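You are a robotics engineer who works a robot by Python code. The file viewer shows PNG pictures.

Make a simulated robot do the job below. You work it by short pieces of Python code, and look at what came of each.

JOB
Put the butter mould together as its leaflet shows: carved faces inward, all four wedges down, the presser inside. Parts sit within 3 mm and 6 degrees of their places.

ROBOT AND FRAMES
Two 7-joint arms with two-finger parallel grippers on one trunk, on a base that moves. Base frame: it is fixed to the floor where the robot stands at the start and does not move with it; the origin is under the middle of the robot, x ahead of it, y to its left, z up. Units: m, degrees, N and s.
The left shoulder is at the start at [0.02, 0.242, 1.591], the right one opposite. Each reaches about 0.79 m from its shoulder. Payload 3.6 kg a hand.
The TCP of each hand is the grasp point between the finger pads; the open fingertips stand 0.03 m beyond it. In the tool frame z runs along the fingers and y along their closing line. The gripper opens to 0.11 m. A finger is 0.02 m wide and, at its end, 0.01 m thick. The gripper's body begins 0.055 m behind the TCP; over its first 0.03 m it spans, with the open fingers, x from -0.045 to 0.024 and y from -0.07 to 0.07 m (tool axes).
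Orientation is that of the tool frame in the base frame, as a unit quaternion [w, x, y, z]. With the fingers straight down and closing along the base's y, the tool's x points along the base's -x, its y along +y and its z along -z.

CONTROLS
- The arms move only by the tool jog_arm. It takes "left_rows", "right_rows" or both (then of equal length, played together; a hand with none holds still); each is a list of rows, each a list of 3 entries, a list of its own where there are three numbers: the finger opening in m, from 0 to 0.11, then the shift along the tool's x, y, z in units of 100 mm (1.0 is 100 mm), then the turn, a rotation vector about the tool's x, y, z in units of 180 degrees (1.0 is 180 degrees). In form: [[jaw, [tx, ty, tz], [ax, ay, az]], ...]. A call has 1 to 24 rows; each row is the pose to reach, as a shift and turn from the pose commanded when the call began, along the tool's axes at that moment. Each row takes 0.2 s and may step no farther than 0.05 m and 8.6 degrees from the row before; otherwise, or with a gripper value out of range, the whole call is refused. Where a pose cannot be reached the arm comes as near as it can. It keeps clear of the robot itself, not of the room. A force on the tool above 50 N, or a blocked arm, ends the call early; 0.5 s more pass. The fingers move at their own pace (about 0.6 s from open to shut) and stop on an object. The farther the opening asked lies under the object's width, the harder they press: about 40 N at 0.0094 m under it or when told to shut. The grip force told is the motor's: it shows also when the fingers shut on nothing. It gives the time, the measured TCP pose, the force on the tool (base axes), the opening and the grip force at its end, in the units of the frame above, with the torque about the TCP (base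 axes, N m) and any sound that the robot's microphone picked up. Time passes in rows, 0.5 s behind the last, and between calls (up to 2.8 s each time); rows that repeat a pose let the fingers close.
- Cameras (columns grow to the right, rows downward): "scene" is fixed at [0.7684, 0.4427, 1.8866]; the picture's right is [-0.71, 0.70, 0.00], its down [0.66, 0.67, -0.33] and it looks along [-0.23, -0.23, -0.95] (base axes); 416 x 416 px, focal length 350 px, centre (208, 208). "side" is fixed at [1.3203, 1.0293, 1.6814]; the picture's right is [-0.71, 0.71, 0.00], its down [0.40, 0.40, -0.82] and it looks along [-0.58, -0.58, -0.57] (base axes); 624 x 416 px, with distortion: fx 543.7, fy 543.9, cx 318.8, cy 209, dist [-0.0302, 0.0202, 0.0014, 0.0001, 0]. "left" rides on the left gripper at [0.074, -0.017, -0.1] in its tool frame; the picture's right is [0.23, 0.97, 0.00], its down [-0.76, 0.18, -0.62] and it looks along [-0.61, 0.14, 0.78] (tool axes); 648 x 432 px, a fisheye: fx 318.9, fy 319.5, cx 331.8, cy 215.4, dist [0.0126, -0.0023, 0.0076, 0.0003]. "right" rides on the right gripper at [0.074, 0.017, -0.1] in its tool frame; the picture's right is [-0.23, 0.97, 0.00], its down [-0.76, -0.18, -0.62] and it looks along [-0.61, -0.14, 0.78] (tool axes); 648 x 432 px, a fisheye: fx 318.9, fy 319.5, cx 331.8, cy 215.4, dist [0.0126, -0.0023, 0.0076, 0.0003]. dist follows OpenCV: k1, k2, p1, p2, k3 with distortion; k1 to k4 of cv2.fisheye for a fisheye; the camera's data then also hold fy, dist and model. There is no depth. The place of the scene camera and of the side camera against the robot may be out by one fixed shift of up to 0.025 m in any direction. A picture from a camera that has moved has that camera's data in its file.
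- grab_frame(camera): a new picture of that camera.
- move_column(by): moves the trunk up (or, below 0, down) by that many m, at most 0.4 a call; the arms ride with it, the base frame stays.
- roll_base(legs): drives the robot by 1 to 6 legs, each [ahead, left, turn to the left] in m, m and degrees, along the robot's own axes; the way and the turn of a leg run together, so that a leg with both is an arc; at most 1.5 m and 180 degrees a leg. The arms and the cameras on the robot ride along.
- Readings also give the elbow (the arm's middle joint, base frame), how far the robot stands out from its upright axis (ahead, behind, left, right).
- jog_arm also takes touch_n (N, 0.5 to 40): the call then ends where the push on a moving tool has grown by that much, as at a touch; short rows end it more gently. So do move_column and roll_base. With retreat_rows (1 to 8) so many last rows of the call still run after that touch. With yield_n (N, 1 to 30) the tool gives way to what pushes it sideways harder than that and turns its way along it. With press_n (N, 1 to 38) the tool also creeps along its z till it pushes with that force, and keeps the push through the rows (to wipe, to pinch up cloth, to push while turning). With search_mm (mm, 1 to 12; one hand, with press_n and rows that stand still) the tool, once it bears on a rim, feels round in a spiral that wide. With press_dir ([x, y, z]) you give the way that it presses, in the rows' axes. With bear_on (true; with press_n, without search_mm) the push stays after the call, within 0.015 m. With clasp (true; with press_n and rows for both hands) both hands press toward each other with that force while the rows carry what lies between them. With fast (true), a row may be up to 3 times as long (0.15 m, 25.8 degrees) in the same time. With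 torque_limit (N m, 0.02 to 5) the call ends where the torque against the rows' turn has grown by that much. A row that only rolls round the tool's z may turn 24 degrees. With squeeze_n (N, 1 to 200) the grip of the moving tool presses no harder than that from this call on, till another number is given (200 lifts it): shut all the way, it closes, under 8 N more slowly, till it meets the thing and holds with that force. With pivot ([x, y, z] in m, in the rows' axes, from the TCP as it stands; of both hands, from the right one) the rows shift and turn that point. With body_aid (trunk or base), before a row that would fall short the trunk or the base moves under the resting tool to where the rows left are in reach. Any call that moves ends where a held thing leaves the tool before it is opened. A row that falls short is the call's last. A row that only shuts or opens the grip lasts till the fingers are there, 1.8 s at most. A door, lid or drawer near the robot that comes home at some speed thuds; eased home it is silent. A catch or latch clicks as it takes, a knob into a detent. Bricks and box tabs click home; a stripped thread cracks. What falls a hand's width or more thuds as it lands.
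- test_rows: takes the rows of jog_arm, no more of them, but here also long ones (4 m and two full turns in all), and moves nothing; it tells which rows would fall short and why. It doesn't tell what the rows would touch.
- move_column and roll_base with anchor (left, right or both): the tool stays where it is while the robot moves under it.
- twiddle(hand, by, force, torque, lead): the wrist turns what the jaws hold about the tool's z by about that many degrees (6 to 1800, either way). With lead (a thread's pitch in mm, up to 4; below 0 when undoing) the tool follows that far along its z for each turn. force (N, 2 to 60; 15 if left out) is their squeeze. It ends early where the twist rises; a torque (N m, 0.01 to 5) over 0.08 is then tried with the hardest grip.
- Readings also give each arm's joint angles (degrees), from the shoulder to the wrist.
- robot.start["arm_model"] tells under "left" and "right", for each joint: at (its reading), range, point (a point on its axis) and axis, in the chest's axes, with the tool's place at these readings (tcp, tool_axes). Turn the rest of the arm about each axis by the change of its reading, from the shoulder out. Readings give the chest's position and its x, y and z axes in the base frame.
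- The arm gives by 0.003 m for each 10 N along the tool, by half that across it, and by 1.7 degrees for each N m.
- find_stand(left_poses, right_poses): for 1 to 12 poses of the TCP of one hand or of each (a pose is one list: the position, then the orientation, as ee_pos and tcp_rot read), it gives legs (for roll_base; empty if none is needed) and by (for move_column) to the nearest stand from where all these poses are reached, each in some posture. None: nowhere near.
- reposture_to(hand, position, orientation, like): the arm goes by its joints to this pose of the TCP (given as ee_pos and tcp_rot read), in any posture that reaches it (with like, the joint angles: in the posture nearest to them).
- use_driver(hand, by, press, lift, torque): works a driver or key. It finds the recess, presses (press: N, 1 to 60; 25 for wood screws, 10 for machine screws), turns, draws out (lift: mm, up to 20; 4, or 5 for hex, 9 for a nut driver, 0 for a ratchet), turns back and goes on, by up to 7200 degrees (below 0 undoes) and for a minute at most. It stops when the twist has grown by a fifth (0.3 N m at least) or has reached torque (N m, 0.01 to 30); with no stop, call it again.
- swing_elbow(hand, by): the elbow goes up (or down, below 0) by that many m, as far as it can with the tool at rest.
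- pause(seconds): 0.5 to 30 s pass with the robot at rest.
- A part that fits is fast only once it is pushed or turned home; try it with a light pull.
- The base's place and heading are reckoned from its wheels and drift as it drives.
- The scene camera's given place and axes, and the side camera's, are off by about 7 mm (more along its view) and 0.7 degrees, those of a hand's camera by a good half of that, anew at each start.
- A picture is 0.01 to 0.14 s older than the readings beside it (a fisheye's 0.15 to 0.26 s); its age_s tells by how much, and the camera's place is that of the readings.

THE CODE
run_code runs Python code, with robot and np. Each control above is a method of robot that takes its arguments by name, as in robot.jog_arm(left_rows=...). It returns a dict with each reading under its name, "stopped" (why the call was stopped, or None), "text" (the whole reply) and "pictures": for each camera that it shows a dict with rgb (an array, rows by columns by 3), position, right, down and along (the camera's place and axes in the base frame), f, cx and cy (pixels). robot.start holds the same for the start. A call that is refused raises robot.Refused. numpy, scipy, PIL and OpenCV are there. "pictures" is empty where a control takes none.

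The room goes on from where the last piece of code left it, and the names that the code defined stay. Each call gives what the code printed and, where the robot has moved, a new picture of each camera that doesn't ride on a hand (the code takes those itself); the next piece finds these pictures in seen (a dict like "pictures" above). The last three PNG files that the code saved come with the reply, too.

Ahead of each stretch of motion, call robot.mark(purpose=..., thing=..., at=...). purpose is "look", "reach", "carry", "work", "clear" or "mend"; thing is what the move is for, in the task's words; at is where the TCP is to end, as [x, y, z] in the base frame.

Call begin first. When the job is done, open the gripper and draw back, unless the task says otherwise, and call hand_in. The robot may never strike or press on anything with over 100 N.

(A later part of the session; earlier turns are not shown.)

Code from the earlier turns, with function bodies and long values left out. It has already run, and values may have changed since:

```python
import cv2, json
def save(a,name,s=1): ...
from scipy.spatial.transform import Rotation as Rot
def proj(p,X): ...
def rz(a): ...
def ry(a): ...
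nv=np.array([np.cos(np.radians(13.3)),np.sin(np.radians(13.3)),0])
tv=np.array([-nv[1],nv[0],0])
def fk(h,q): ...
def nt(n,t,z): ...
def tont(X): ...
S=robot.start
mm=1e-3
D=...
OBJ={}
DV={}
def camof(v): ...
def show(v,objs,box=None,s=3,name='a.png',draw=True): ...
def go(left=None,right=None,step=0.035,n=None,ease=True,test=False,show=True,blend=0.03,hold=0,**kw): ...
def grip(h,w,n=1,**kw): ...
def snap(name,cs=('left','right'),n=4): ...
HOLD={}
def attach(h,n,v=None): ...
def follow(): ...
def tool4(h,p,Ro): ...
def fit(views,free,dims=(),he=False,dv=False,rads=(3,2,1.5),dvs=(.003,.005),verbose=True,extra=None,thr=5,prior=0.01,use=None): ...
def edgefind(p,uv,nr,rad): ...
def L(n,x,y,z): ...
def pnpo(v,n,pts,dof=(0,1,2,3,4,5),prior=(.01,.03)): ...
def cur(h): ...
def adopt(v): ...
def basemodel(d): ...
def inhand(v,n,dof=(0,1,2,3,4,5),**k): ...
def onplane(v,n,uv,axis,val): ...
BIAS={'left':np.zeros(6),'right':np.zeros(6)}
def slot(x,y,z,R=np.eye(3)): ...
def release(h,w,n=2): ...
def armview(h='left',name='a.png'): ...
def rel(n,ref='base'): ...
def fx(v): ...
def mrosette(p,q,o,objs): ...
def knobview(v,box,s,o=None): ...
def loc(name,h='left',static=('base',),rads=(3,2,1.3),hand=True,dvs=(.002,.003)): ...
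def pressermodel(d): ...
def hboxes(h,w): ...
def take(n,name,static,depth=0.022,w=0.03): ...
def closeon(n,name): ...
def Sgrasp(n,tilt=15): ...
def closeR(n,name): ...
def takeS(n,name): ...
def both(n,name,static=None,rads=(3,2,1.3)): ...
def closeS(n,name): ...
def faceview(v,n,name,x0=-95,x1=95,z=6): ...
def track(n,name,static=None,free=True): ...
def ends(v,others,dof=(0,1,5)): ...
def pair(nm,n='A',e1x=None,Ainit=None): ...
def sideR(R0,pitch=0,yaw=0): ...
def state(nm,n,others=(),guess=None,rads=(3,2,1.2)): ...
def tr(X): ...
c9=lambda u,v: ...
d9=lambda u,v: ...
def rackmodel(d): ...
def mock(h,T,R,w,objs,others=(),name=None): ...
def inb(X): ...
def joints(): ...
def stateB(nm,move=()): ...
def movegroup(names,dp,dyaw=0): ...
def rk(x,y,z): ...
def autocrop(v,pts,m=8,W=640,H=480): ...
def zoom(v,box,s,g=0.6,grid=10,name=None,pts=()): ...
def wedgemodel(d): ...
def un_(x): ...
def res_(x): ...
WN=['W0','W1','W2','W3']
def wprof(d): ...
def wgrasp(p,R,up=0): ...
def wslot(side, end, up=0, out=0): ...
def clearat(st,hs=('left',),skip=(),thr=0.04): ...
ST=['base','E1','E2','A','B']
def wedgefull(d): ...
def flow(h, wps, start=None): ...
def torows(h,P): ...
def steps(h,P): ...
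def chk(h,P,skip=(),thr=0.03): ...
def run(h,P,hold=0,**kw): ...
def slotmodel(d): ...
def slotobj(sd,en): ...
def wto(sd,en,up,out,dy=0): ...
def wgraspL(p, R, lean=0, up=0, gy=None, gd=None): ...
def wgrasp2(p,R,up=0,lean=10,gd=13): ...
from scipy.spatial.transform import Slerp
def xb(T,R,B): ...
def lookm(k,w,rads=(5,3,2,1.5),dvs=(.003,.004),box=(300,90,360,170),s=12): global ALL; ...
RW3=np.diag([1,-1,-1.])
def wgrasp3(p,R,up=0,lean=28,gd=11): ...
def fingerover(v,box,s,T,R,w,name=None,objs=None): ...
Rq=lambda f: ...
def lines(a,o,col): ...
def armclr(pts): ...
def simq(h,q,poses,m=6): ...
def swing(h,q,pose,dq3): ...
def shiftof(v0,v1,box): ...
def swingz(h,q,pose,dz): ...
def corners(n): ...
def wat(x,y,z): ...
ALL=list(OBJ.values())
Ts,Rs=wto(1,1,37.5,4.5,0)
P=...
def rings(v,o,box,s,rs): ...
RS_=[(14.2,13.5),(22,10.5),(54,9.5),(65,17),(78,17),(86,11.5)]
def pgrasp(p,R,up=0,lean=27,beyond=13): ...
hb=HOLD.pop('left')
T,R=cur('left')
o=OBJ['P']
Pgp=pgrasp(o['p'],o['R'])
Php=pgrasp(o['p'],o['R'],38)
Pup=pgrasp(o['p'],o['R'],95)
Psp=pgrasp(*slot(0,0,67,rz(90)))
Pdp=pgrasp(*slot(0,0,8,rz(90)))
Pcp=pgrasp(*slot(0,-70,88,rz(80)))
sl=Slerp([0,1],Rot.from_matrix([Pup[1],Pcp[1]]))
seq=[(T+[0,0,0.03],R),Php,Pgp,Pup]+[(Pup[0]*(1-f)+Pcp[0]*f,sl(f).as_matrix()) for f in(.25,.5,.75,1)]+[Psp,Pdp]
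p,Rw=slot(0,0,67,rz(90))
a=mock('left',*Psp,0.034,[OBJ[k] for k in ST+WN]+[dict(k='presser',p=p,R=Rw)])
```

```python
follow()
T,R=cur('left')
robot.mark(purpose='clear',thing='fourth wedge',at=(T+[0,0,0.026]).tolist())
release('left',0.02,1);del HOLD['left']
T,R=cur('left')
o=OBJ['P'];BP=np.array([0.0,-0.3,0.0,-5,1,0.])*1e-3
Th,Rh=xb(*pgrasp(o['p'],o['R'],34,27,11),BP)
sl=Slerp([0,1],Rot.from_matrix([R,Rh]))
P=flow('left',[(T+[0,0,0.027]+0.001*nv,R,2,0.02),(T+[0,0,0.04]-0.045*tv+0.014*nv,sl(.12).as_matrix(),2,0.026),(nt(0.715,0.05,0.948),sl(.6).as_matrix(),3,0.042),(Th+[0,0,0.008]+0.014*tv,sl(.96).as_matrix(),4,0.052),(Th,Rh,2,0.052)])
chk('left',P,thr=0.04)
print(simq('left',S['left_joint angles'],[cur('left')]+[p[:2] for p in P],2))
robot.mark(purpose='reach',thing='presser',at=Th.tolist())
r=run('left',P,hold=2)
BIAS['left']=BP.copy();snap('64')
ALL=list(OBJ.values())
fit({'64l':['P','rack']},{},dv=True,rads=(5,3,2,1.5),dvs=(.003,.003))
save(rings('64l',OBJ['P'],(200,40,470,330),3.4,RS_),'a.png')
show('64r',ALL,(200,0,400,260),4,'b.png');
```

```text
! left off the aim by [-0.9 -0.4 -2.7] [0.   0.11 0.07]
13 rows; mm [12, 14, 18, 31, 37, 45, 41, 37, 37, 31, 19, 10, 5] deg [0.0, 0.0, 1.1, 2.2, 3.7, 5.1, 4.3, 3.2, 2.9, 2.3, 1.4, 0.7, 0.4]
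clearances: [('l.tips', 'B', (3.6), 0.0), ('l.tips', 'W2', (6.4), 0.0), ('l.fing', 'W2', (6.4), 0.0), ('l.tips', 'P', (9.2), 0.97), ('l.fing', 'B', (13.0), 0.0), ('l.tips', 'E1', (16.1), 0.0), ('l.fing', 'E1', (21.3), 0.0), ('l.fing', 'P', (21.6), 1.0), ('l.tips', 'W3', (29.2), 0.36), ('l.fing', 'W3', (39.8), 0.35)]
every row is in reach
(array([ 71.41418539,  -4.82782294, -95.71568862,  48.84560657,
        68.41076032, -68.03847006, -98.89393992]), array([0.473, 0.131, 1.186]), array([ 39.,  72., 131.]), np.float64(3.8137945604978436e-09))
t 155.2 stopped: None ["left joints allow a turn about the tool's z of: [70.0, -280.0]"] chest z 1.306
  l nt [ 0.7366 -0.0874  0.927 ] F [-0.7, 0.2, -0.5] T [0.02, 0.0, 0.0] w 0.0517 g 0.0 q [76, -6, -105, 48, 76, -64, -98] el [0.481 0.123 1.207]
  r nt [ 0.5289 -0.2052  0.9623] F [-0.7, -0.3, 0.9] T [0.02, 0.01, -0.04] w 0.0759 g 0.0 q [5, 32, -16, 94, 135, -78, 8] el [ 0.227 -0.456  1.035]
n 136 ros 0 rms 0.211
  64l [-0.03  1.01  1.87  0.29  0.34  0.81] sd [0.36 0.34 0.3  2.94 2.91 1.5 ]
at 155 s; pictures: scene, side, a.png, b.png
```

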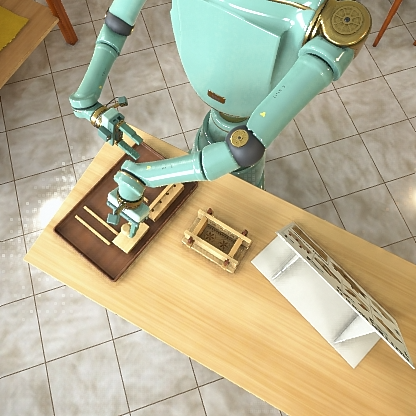

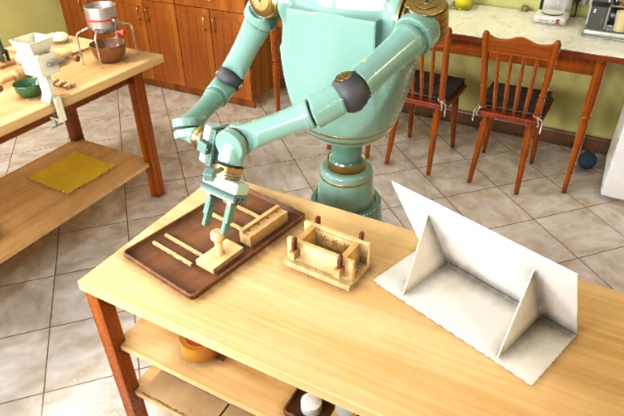

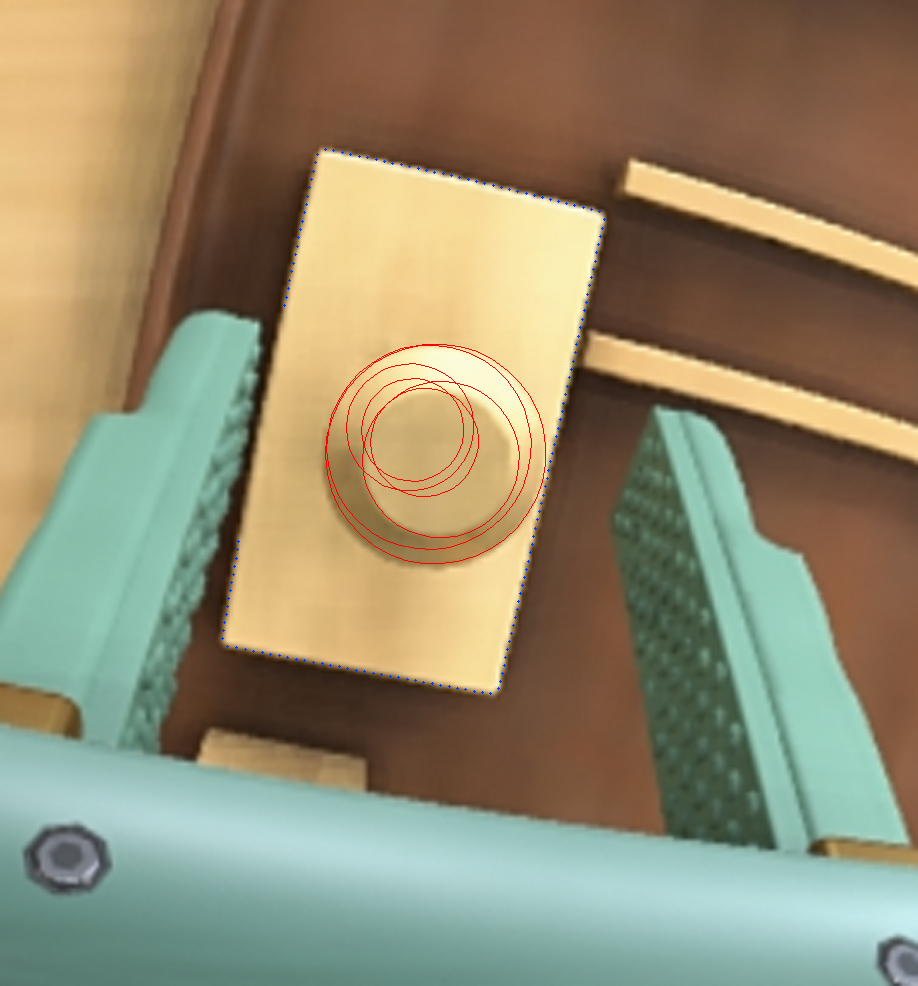

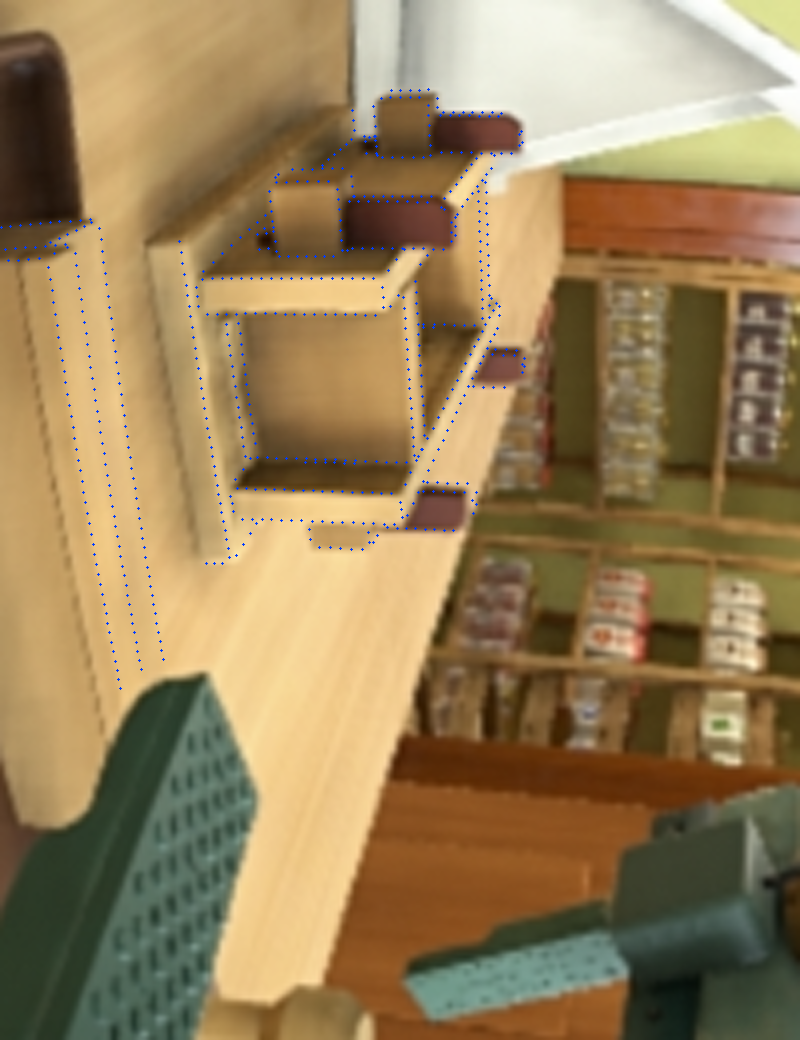

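```python
adopt('64l');BIAS['left'][2]-=0.0008
o=OBJ['P'];Tg,Rg=pgrasp(o['p'],o['R'],0,27,11)
robot.mark(purpose='reach',thing='presser',at=Tg.tolist())
r=go(left=[(Tg,Rg,0.046)],n=3,show=False)
r=grip('left',0.0,1)
snap('65')
fit({'65l':['P']},{'P':[0,1,2,3,4,5]},rads=(5,3,2,1.5),prior=0.003)
attach('left','P','65l')
save(rings('65l',OBJ['P'],(200,30,470,330),3.2,RS_),'a.png')
T,R=cur('left');o=OBJ['P'];print((o['R'].T@(T+R[:,2]*0.019-o['p'])/mm).round(2))
```

```text
bias left [-0.   0.7  1.9 -4.7  1.3  0.8]
t 157.5 stopped: None ["left joints allow a turn about the tool's z of: [70.0, -290.0]"] chest z 1.3061
  l nt [ 0.7356 -0.0907  0.8938] F [-0.2, 0.0, 2.3] T [-0.03, -0.01, -0.01] w 0.033 g 40.0 q [71, -10, -105, 38, 74, -58, -103] el [0.466 0.105 1.181]
  r nt [ 0.5288 -0.2051  0.9623] F [0.6, 0.2, 0.0] T [0.03, 0.01, 0.01] w 0.0759 g 0.0 q [5, 32, -16, 94, 135, -78, 8] el [ 0.227 -0.456  1.035]
n 108 ros 0 rms 0.191
  P nt [ 0.7435 -0.0884  0.8057] rpy [ 0.05 -0.01  8.32] sd [0.07 0.09 0.23 2.96 2.88 1.63]
in hand [-33.58  -0.6   81.79] [179.87 -26.97   0.27]
[ 1.46 -0.61 71.19]
at 157 s; pictures: scene, side, a.png
```

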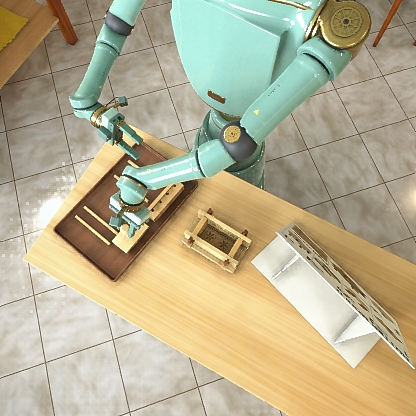

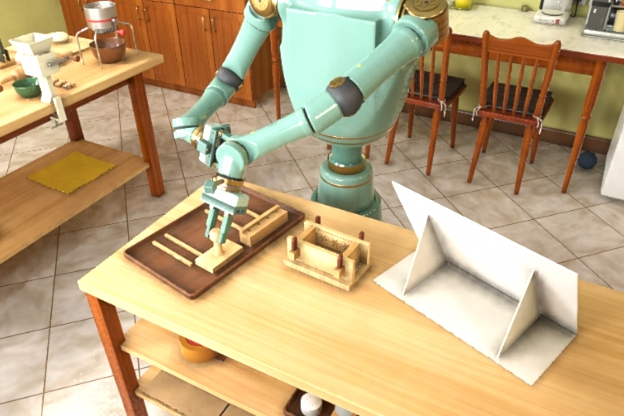

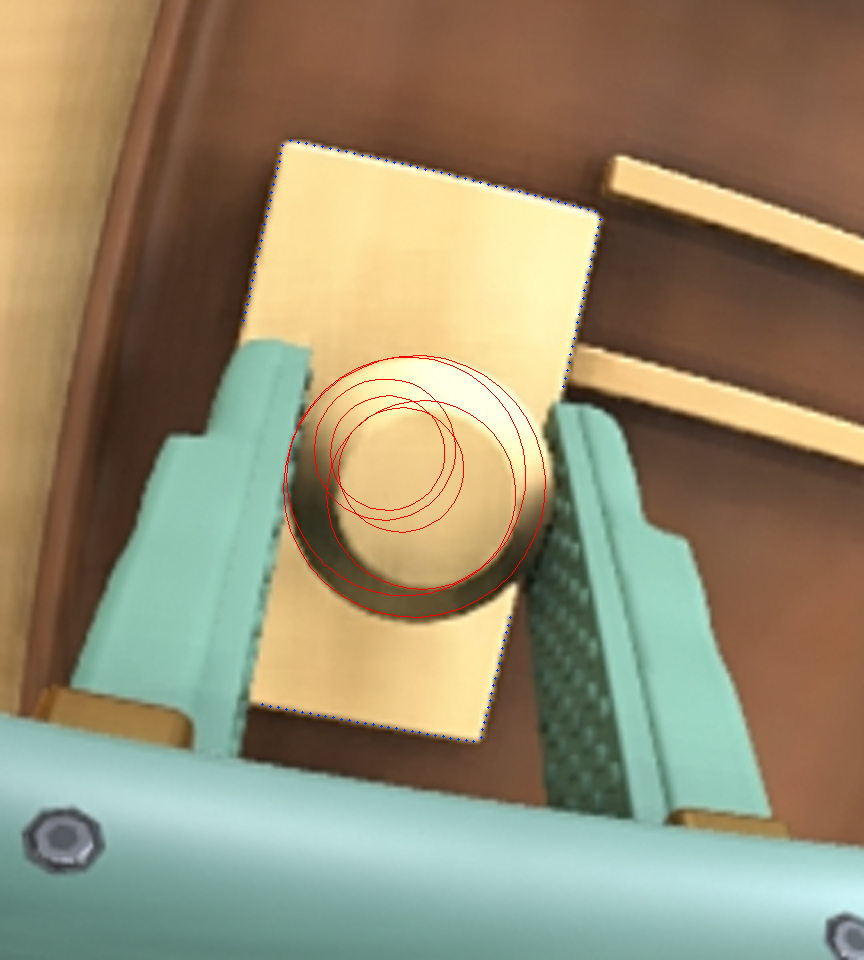

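```python
T,R=cur('left')
BS=np.array([0.0,1.0,-0.5,-1,-4,0.])*1e-3
def pat(x,y,z,yaw=0): return tool4('left',*slot(x,y,z,rz(90+yaw)))
Ts,Rs=xb(*pat(0,0.4,69),BS);Tc,Rc=xb(*pat(2,-18,92,-4),BS)
sl=Slerp([0,1],Rot.from_matrix([R,Rs]))
P=flow('left',[(T+[0,0,0.045],R,3),(T+[0,0,0.092]+0.03*tv-0.02*nv,sl(.16).as_matrix(),3),(Tc,Rc,11),(Ts+[0,0,0.008]-0.001*tv,Rs,2),(Ts,Rs,2)])
chk('left',P,thr=0.04)
Cc=np.array(S['chest position']);CA=np.array(S['chest axes']).T
print(simq('left',S['left_joint angles'],[cur('left')]+[p[:2] for p in P],2))
```

```text
21 rows; mm [11, 16, 16, 19, 23, 18, 15, 18, 20, 22, 22, 22, 22, 20, 18, 15, 12, 12, 10, 5, 3] deg [0.0, 0.0, 0.0, 2.7, 6.0, 6.4, 6.2, 7.1, 7.8, 8.2, 8.3, 8.2, 7.8, 7.1, 6.2, 5.0, 3.6, 2.7, 1.3, 0.0, 0.0]
clearances: [('l.held', 'table', (4.6), 0.0), ('l.held', 'E2', (7.8), 1.0), ('l.held', 'B', (8.0), 1.0), ('l.held', 'E1', (8.6), 1.0), ('l.held', 'A', (8.9), 1.0), ('l.held', 'W3', (10.4), 0.61), ('l.held', 'W0', (14.3), 0.99), ('l.held', 'W1', (14.8), 1.0), ('l.held', 'W2', (16.1), 1.0), ('l.held', 'rack', (25.1), 0.0)]
every row is in reach
(array([  78.73177123,   25.4486039 ,  -98.98804941,   87.11910496,
        108.02263362, -122.39395457,   16.97150103]), array([0.47 , 0.296, 1.226]), array([111., 187., 122.]), np.float64(4.161410829521098e-08))
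at 157 s; pictures: scene, side
```

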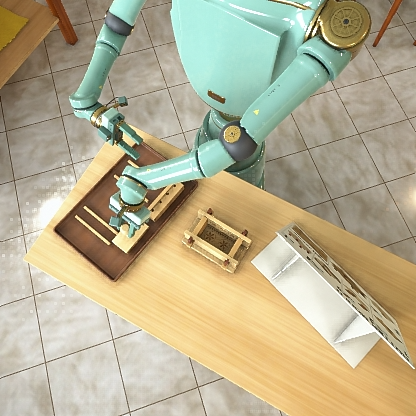

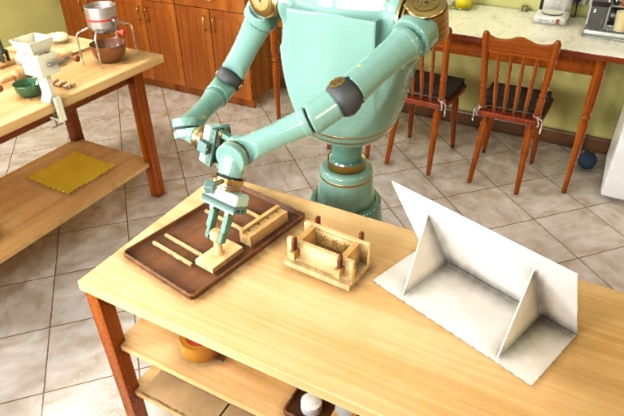

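```python
Tc,Rc=xb(*pat(2,-18,96,-4),BS)
P=flow('left',[(T+[0,0,0.047],R,3),(T+[0,0,0.098]+0.03*tv-0.02*nv,sl(.16).as_matrix(),3),(Tc,Rc,11),(Ts+[0,0,0.008]-0.001*tv,Rs,2),(Ts,Rs,2)])
robot.mark(purpose='carry',thing='presser',at=pat(0,0.4,8)[0].tolist())
r=run('left',P,hold=2)
BIAS['left']=BS.copy();follow();snap('66')
ALL=list(OBJ.values())
show('66l',ALL,(210,0,470,290),3.4,'a.png');
show('66r',ALL,(240,10,400,160),6.5,'b.png');
zoom('66l',(250,10,440,150),6.5,g=0.9,name='c.png');
```

```text
t 162.1 stopped: None ["left joints allow a turn about the tool's z of: [190.0, -170.0]"] chest z 1.3056
  l nt [0.6161 0.1453 0.9707] F [0.7, 0.0, -1.0] T [0.02, 0.02, 0.0] w 0.033 g 40.0 q [92, 22, -118, 88, 111, -104, 12] el [0.488 0.276 1.279]
  r nt [ 0.529  -0.2051  0.9623] F [0.0, 0.3, 0.5] T [0.02, 0.01, -0.03] w 0.0759 g 0.0 q [5, 32, -16, 94, 135, -78, 8] el [ 0.227 -0.456  1.035]
at 162 s; pictures: scene, side, a.png, b.png, c.png
```

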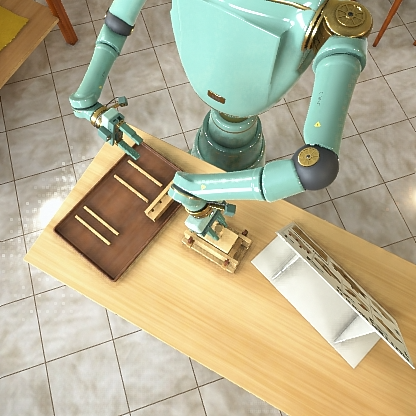

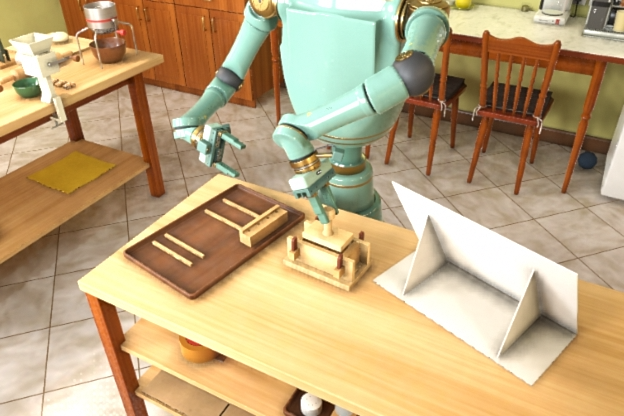

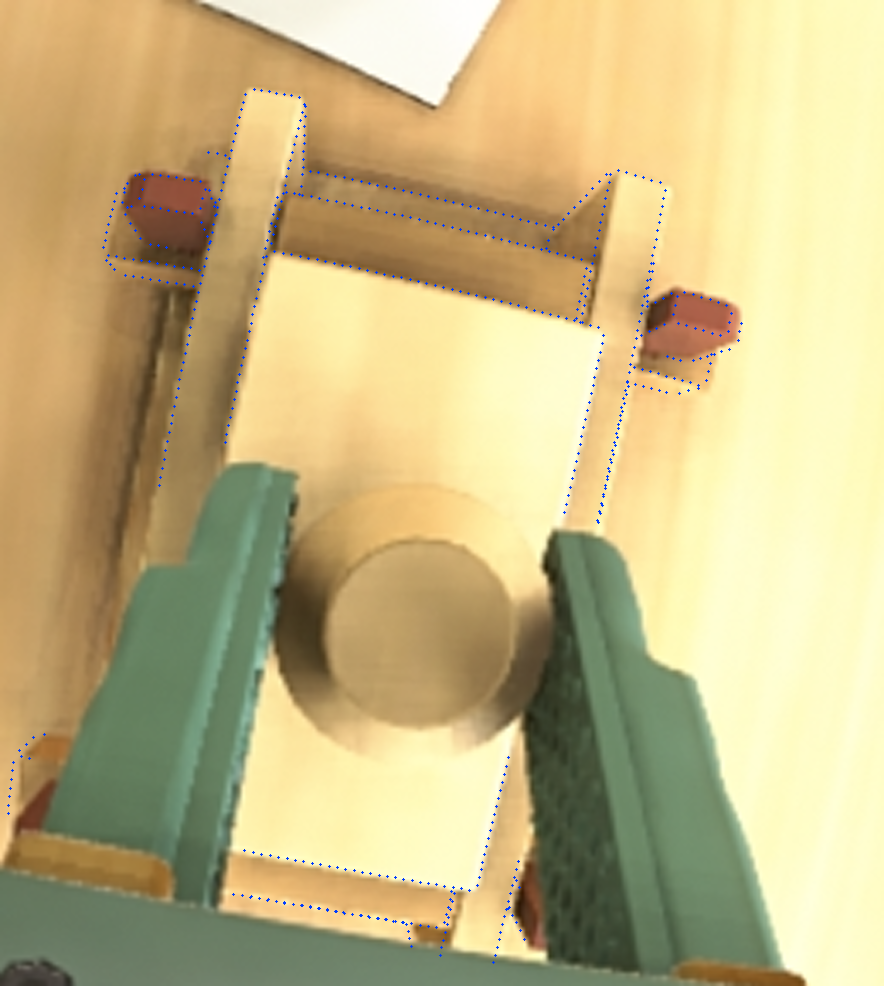

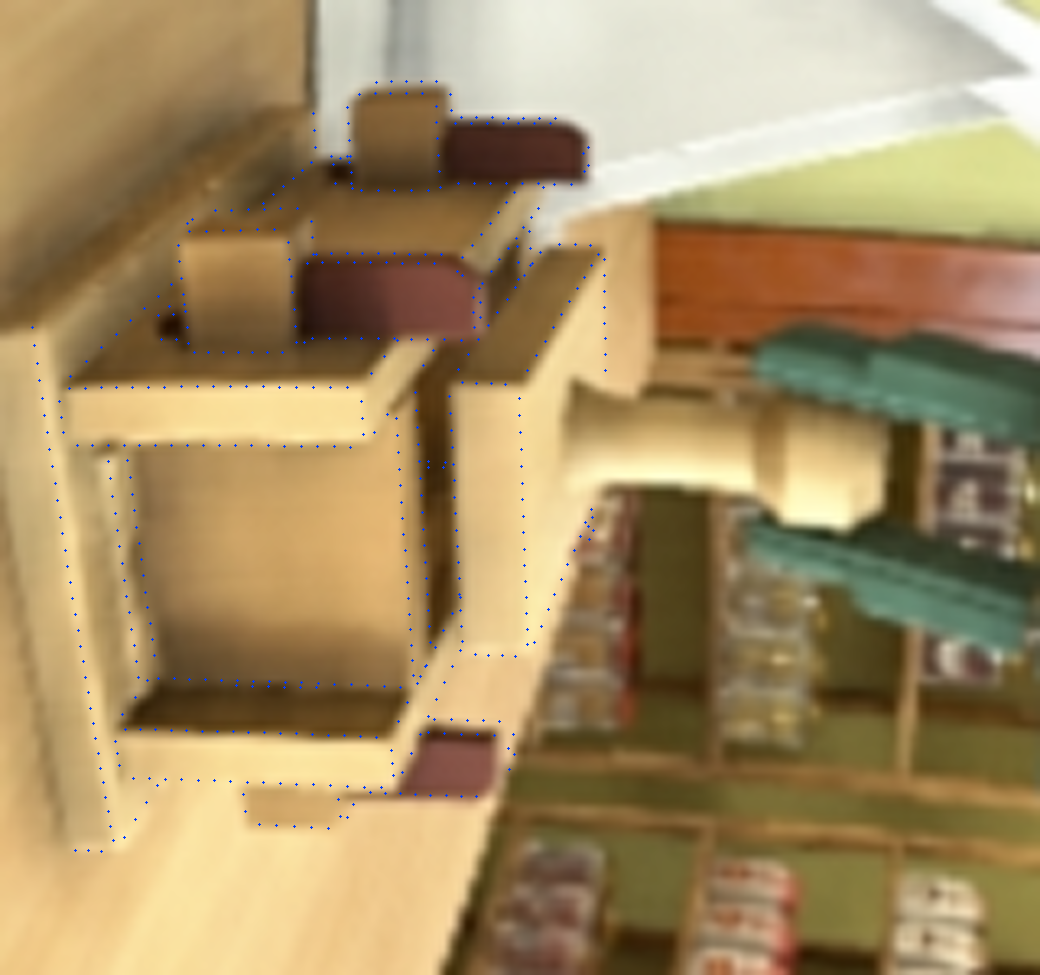

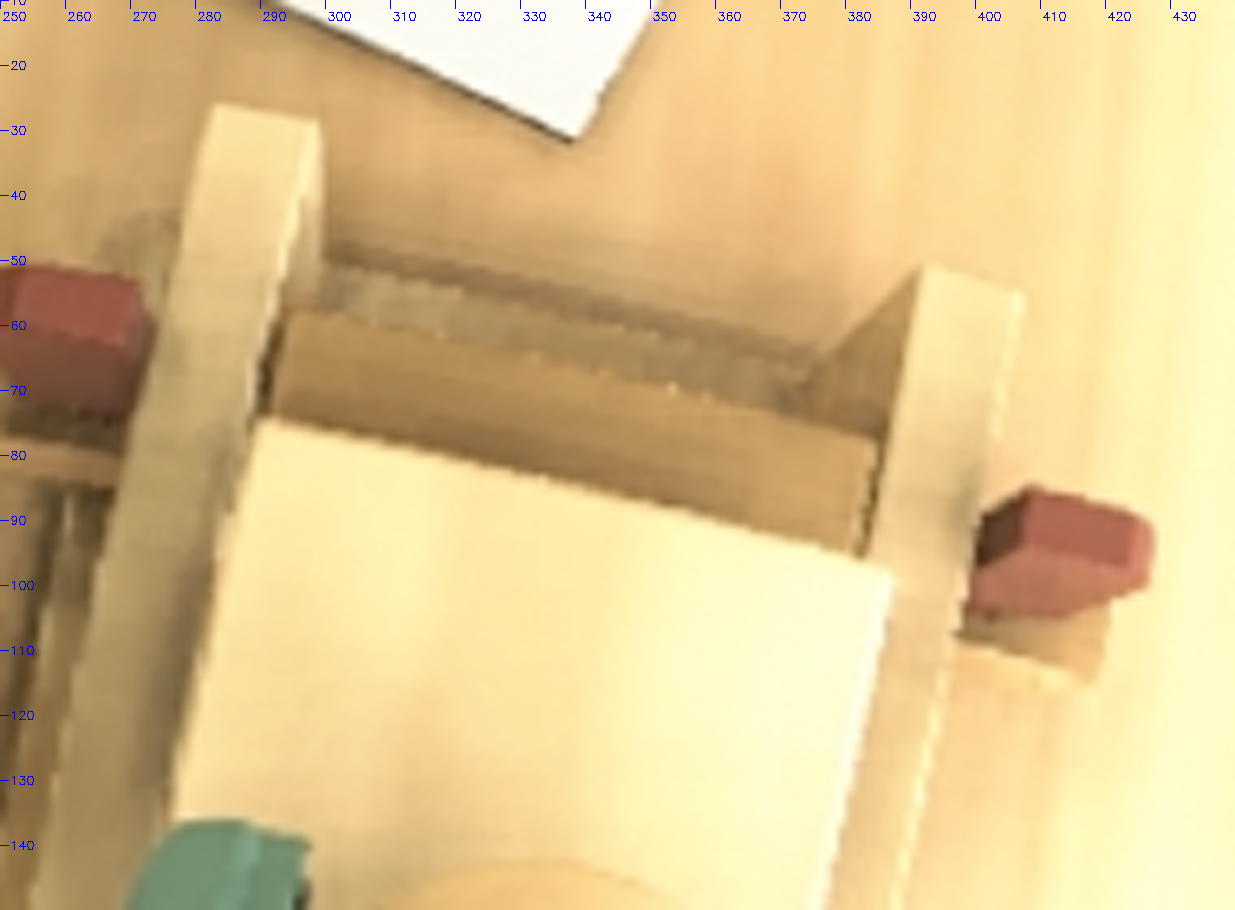

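```python
DV['66r']=np.zeros(6)
AL=ST+WN+['P']
vs={'66l':AL,'66r':AL+['rack']}
fit({'66l':AL},{},dv=True,rads=(3,2),dvs=(.0015,.003),use=ST+WN)
adopt('66l');follow()
fr={n:range(6) for n in ['E1','E2','A','B','P']+WN}
fit(vs,fr,dv=['66l'],rads=(2,1.5,1.5),dvs=(.002,.004),use=AL,prior=0.002)
adopt('66l');attach('left','P','66l')
for n in ['E1','E2','A','B','P']+WN: rel(n)
def gaps(z=None):
    out={}
    for n,sgn,ax in(('A',1,0),('B',-1,0),('E1',-1,1),('E2',1,1)):
        o=OBJ[n];nr=o['R'][:,2]*np.sign(o['R'][:,2]@OBJ['base']['R'][:,ax]*sgn);th=(D['st'] if n in 'AB' else D['et'])/2;g=[]
        for sx in(-1,1):
            for sy in(-1,1):
                X=L('P',sx*D['pl'],sy*D['pw'],0);c=inb(X)
                if z is not None: X=X+[0,0,(z-c[2])*mm]
                g.append(((X-o['p'])@nr/mm-th,c))
        g=sorted(g,key=lambda a:a[0])[:2];g=sorted(g,key=lambda a:a[1][1-ax]);out[n]=[round(float(a[0]),2) for a in g]
    print(z,out);return out
gaps(62);gaps(10)
ALL=list(OBJ.values())
show('66l',ALL,(230,10,450,290),3.6,'a.png');
show('66r',ALL,(240,10,400,160),6.5,'b.png');
```

```text
n 376 ros 0 rms 0.427
  66l [-0.23 -0.41  0.88  0.13  1.29 -4.8 ] sd [0.31 0.31 0.35 2.29 2.58 1.45]
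bias left [-0.2  0.6  0.4 -0.9 -2.7 -4.8]
n 796 ros 0 rms 0.327
  E1 nt [0.6144 0.2169 0.8456] rpy [90.07 -0.14 13.3 ] sd [0.32 0.35 0.48 1.97 1.95 1.67]
  E2 nt [0.6153 0.0909 0.8455] rpy [ 9.011e+01 -2.000e-02  1.335e+01] sd [0.25 0.4  0.23 1.99 1.9  1.95]
  A nt [0.5761 0.1535 0.8451] rpy [ 90.49   0.11 103.27] sd [0.16 0.42 0.38 1.88 1.9  1.43]
  B nt [0.6538 0.1546 0.8449] rpy [ 90.38  -0.13 -76.74] sd [0.21 0.52 0.44 1.96 1.93 1.45]
  P nt [0.6149 0.153  0.8827] rpy [6.000e-02 7.000e-02 1.028e+02] sd [0.22 0.38 0.26 1.89 1.96 1.57]
  W0 nt [0.5694 0.0892 0.8579] rpy [  0.35   0.27 103.21] sd [0.33 1.94 0.79 2.   1.99 2.  ]
  W1 nt [0.5697 0.2171 0.8566] rpy [3.0000e-02 6.0000e-02 1.0331e+02] sd [0.28 0.45 0.75 1.99 1.98 2.  ]
  W2 nt [0.6612 0.2185 0.8531] rpy [ 5.50e-01  7.00e-02 -7.71e+01] sd [0.44 0.54 1.16 1.99 1.99 2.  ]
  W3 nt [0.6612 0.0899 0.8597] rpy [  0.98  -0.65 -76.86] sd [0.35 0.54 0.79 2.   2.   2.  ]
  66l [ 0.1  -0.07  0.08  1.01  1.82 -0.46] sd [0.37 0.59 0.31 2.97 3.06 1.44]
bias left [ 0.1  0.9 -0.4  0.  -2.2 -0.5]
in hand [-33.96  -0.4   81.45] [179.84 -27.04   0.41]
E1 in base [-0.67 63.59 32.51] [90.07 -0.14  0.24]
E2 in base [  0.79 -62.37  32.44] [ 9.011e+01 -2.000e-02  2.900e-01]
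A in base [-38.74   0.08  32.03] [90.49  0.11 90.22]
B in base [39.04  1.52 31.88] [ 90.38  -0.13 -89.79]
P in base [ 0.13 -0.26 69.62] [6.000e-02 7.000e-02 8.975e+01]
W0 in base [-45.16 -64.3   44.81] [ 0.35  0.27 90.16]
W1 in base [-45.37  63.6   43.57] [3.000e-02 6.000e-02 9.026e+01]
W2 in base [46.12 65.43 40.06] [ 5.500e-01  7.000e-02 -9.016e+01]
W3 in base [ 46.62 -63.13  46.61] [  0.98  -0.65 -89.92]
62 {'A': [1.02, 1.91], 'B': [2.01, 1.14], 'E1': [1.55, 2.09], 'E2': [0.47, -0.12]}
10 {'A': [1.46, 2.35], 'B': [2.35, 1.48], 'E1': [1.62, 2.16], 'E2': [0.37, -0.22]}
at 162 s; pictures: a.png, b.png
```

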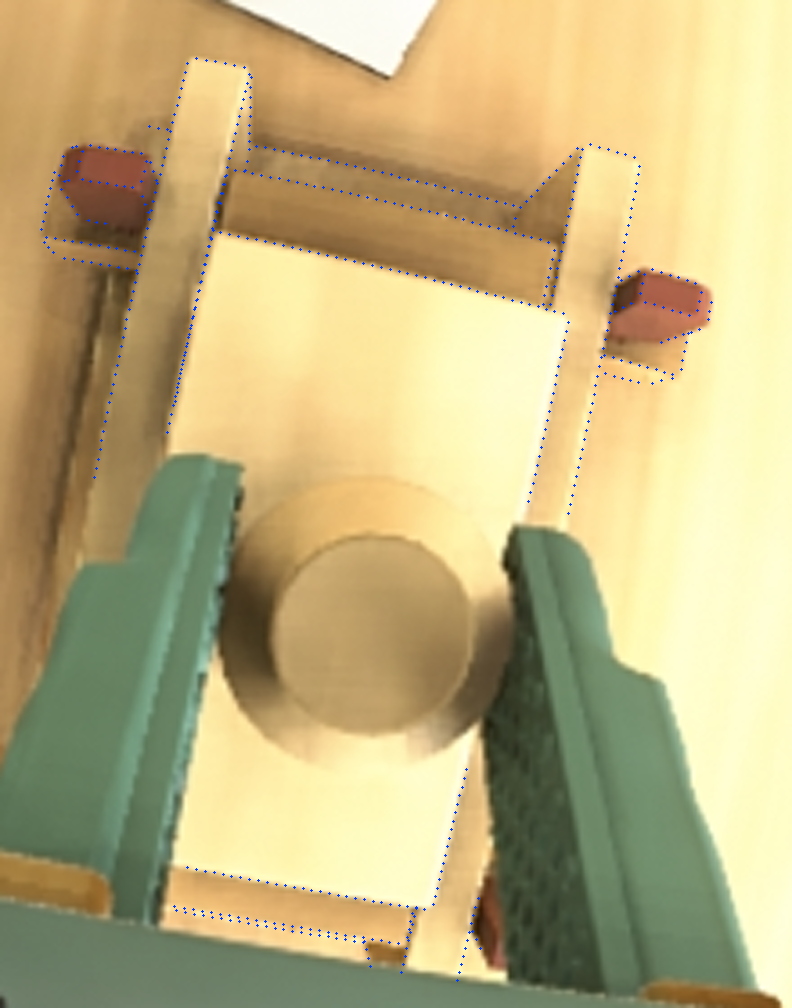

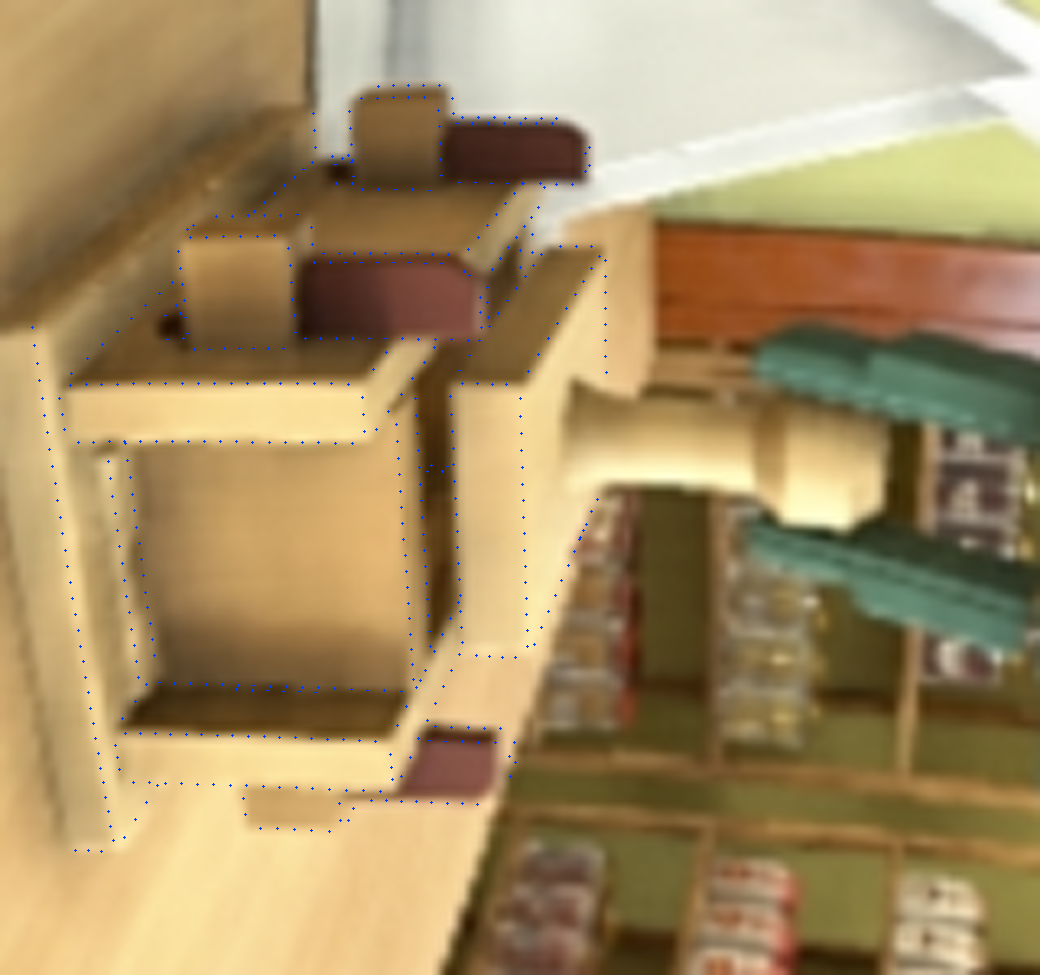

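```python
P=[pat(0.15,0.35,z,0.22)+(0.0,) for z in(66,63,60,55,50,45,40,35,30,25,20,15,11,8,5,3)]
r=run('left',P,touch_n=4)
follow();rel('P')
```

```text
t 165.8 stopped: stopped in row 16 (left hand): the force on the tool changed by as much as was asked; the commanded pose now lies on the row's line, as far along as the tool got ["left joints allow a turn about the tool's z of: [180.0, -170.0]", "stopped in row 16 (left hand): the force on the tool changed by as much as was asked; the commanded pose now lies on the row's line, as far along as the tool got"] chest z 1.3056
  l nt [0.6153 0.1439 0.9089] F [-0.5, 0.5, -0.9] T [0.02, -0.01, 0.02] w 0.033 g 39.8 q [83, 19, -118, 80, 104, -98, 9] el [0.484 0.262 1.238]
  r nt [ 0.5288 -0.2051  0.9624] F [-0.6, -0.2, 0.5] T [0.03, 0.04, 0.04] w 0.0759 g 0.1 q [5, 32, -16, 94, 135, -78, 8] el [ 0.227 -0.456  1.035]
P in base [-0.36 -1.2   8.06] [-8.000e-02  1.000e-01  9.005e+01]
at 166 s; pictures: scene, side
```

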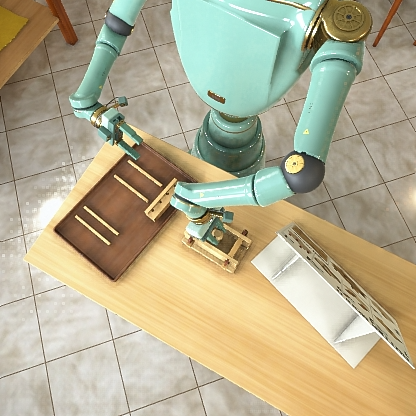

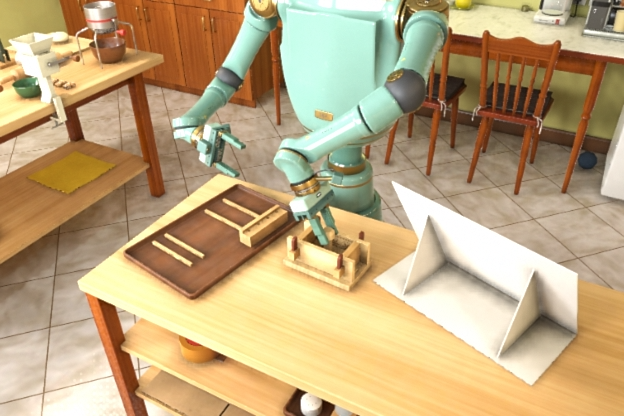

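```python
snap('67');DV['67r']=np.zeros(6)
fit({'67l':AL},{},dv=True,rads=(3,2),dvs=(.0015,.003),use=ST+WN)
adopt('67l');follow();rel('P');gaps()
ALL=list(OBJ.values())
show('67l',ALL,(190,0,490,290),3.4,'a.png');
show('67r',ALL,(225,10,385,160),6.5,'b.png');
for nme,box in[('rack end',(170,50,228,75)),('base corner',(232,55,250,72)),('A end bottom',(246,64,262,84)),('tenon E2',(264,40,288,54)),('tenon E1',(290,19,308,30)),('W0 top',(304,47,318,60)),('B bottom',(256,110,275,128))]:
    print(nme,[shiftof('64r',v,box) for v in('66r','67r')])
```

```text
n 542 ros 0 rms 0.327
  67l [ 0.82  0.56 -0.03  1.63  0.41  0.77] sd [0.13 0.11 0.18 1.74 2.24 0.95]
bias left [ 0.9  1.5 -0.5  1.6 -1.8  0.3]
P in base [ 0.55 -0.69  8.04] [-8.00e-02  1.00e-02  9.01e+01]
None {'A': [2.23, 2.46], 'B': [1.61, 1.4], 'E1': [2.24, 2.4], 'E2': [-0.26, -0.47]}
rack end [(array([-0.14,  0.1 ]), 0.997), (array([ 0.05, -0.3 ]), 0.996)]
base corner [(array([-0.13,  0.17]), 0.995), (array([-0.04, -0.19]), 0.99)]
A end bottom [(array([-0.24,  0.08]), 0.988), (array([-0.14, -0.18]), 0.989)]
tenon E2 [(array([0.09, 0.03]), 0.993), (array([ 0.  , -0.26]), 0.975)]
tenon E1 [(array([ 0.04, -0.  ]), 0.999), (array([ 0.18, -0.19]), 0.984)]
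W0 top [(array([-2.43, -0.36]), 0.653), (array([-0.24, -0.45]), 0.865)]
B bottom [(array([-0.11,  0.17]), 0.996), (array([-0.08, -0.02]), 0.998)]
at 166 s; pictures: a.png, b.png
```

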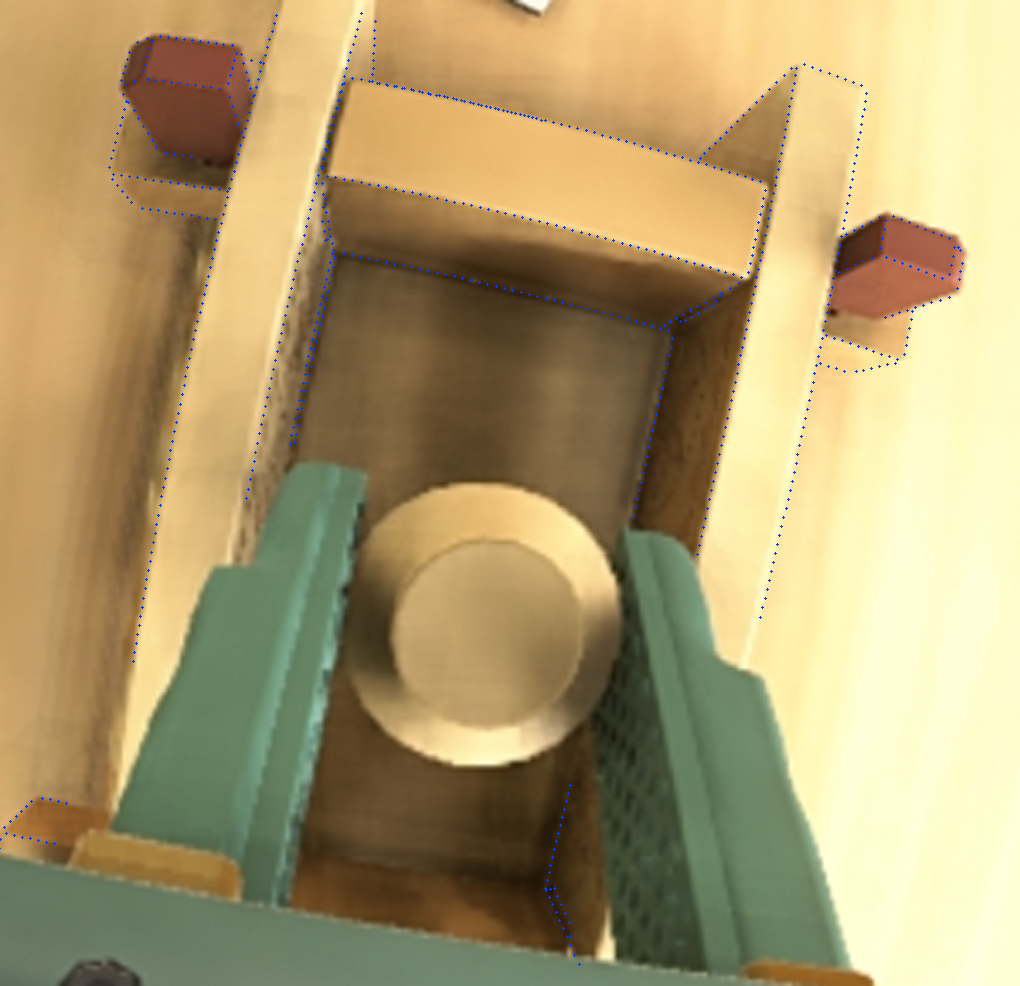

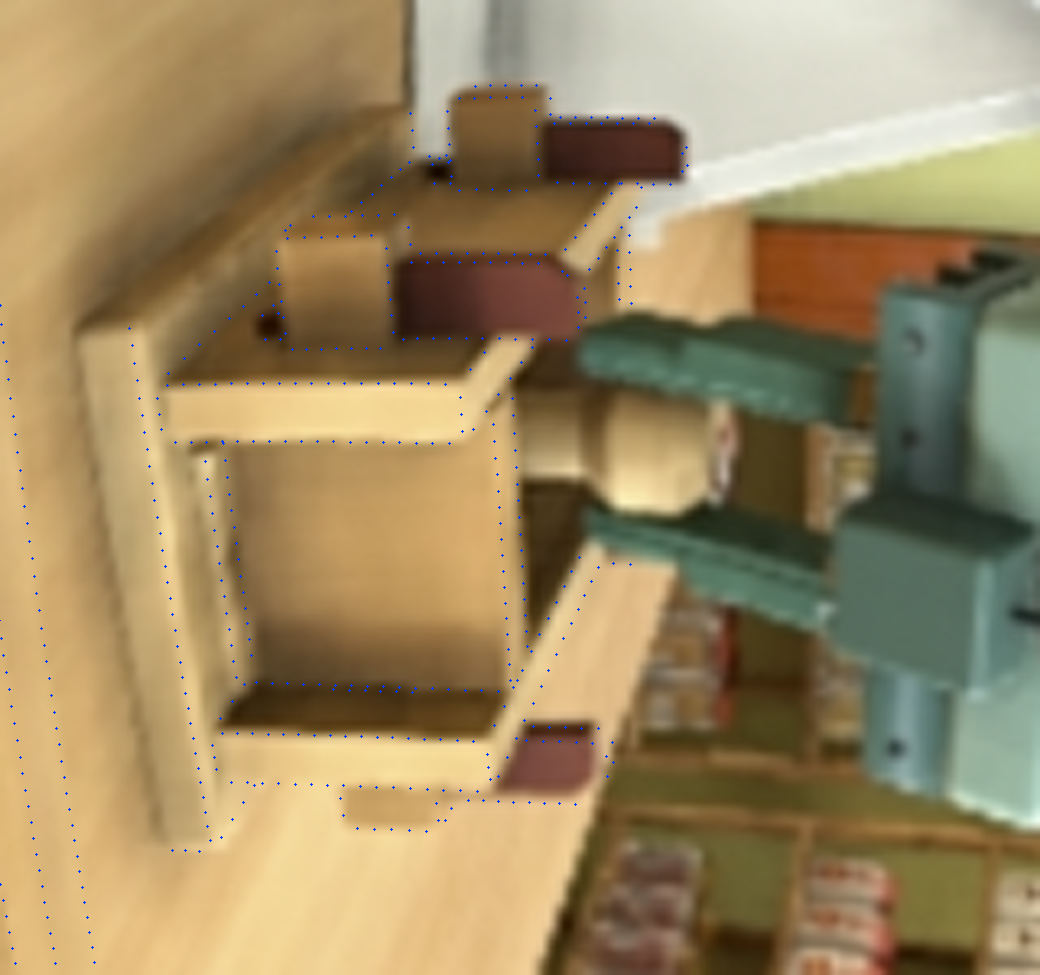

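```python
T,R=cur('left')
Te=T+[0,0,0.115]-0.045*tv-0.05*nv
robot.mark(purpose='clear',thing='presser',at=Te.tolist())
release('left',0.042,1);del HOLD['left']
T,R=cur('left')
P=flow('left',[(T+[0,0,0.04]-0.008*tv,R,2,0.044),(Te,R,5,0.08)])
chk('left',P,thr=0.04)
r=run('left',P,hold=2)
snap('68',('left','right','scene','side'))
ALL=list(OBJ.values())
fit({'68l':AL},{},dv=True,rads=(4,3,2),dvs=(.002,.003),use=ST+WN)
a=show('68l',ALL,(290,10,510,250),3.2,None);b=zoom('68l',(290,10,510,250),3.2,g=1,grid=0);save(np.hstack([a,b]),'a.png')
zoom('68r',(225,10,385,160),6.5,g=0.85,grid=0,name='b.png')
a=zoom('68s',(270,200,390,300),6,g=1,grid=0);b=zoom('68c',(165,190,265,290),6,g=1,grid=0);save(np.hstack([a,b]),'c.png')
```

```text
7 rows; mm [18, 22, 20, 23, 23, 19, 11] deg [0.0, 0.0, 0.0, 0.0, 0.0, 0.0, 0.0]
clearances: [('l.tips', 'B', (2.8), 0.0), ('l.tips', 'P', (3.3), 0.0), ('l.fing', 'P', (3.3), 0.0), ('l.tips', 'A', (3.5), 0.0), ('l.fing', 'A', (16.6), 0.0), ('l.fing', 'B', (16.9), 0.0)]
every row is in reach
t 168.2 stopped: None ["left joints allow a turn about the tool's z of: [230.0, -160.0]"] chest z 1.3056
  l nt [0.5653 0.1016 1.0248] F [0.2, 0.0, 0.7] T [0.0, 0.0, -0.05] w 0.08 g 0.0 q [100, 18, -119, 101, 122, -108, 26] el [0.49  0.26  1.325]
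  r nt [ 0.529  -0.2051  0.9622] F [0.4, -0.5, -0.4] T [0.01, 0.0, -0.02] w 0.0759 g 0.1 q [5, 32, -16, 94, 135, -78, 8] el [ 0.227 -0.456  1.035]
n 642 ros 0 rms 0.284
  68l [-0.23  0.46  0.28 -1.56 -0.3  -0.78] sd [0.35 0.38 0.33 2.02 2.12 1.  ]
at 168 s; pictures: scene, side, a.png, b.png, c.png
```

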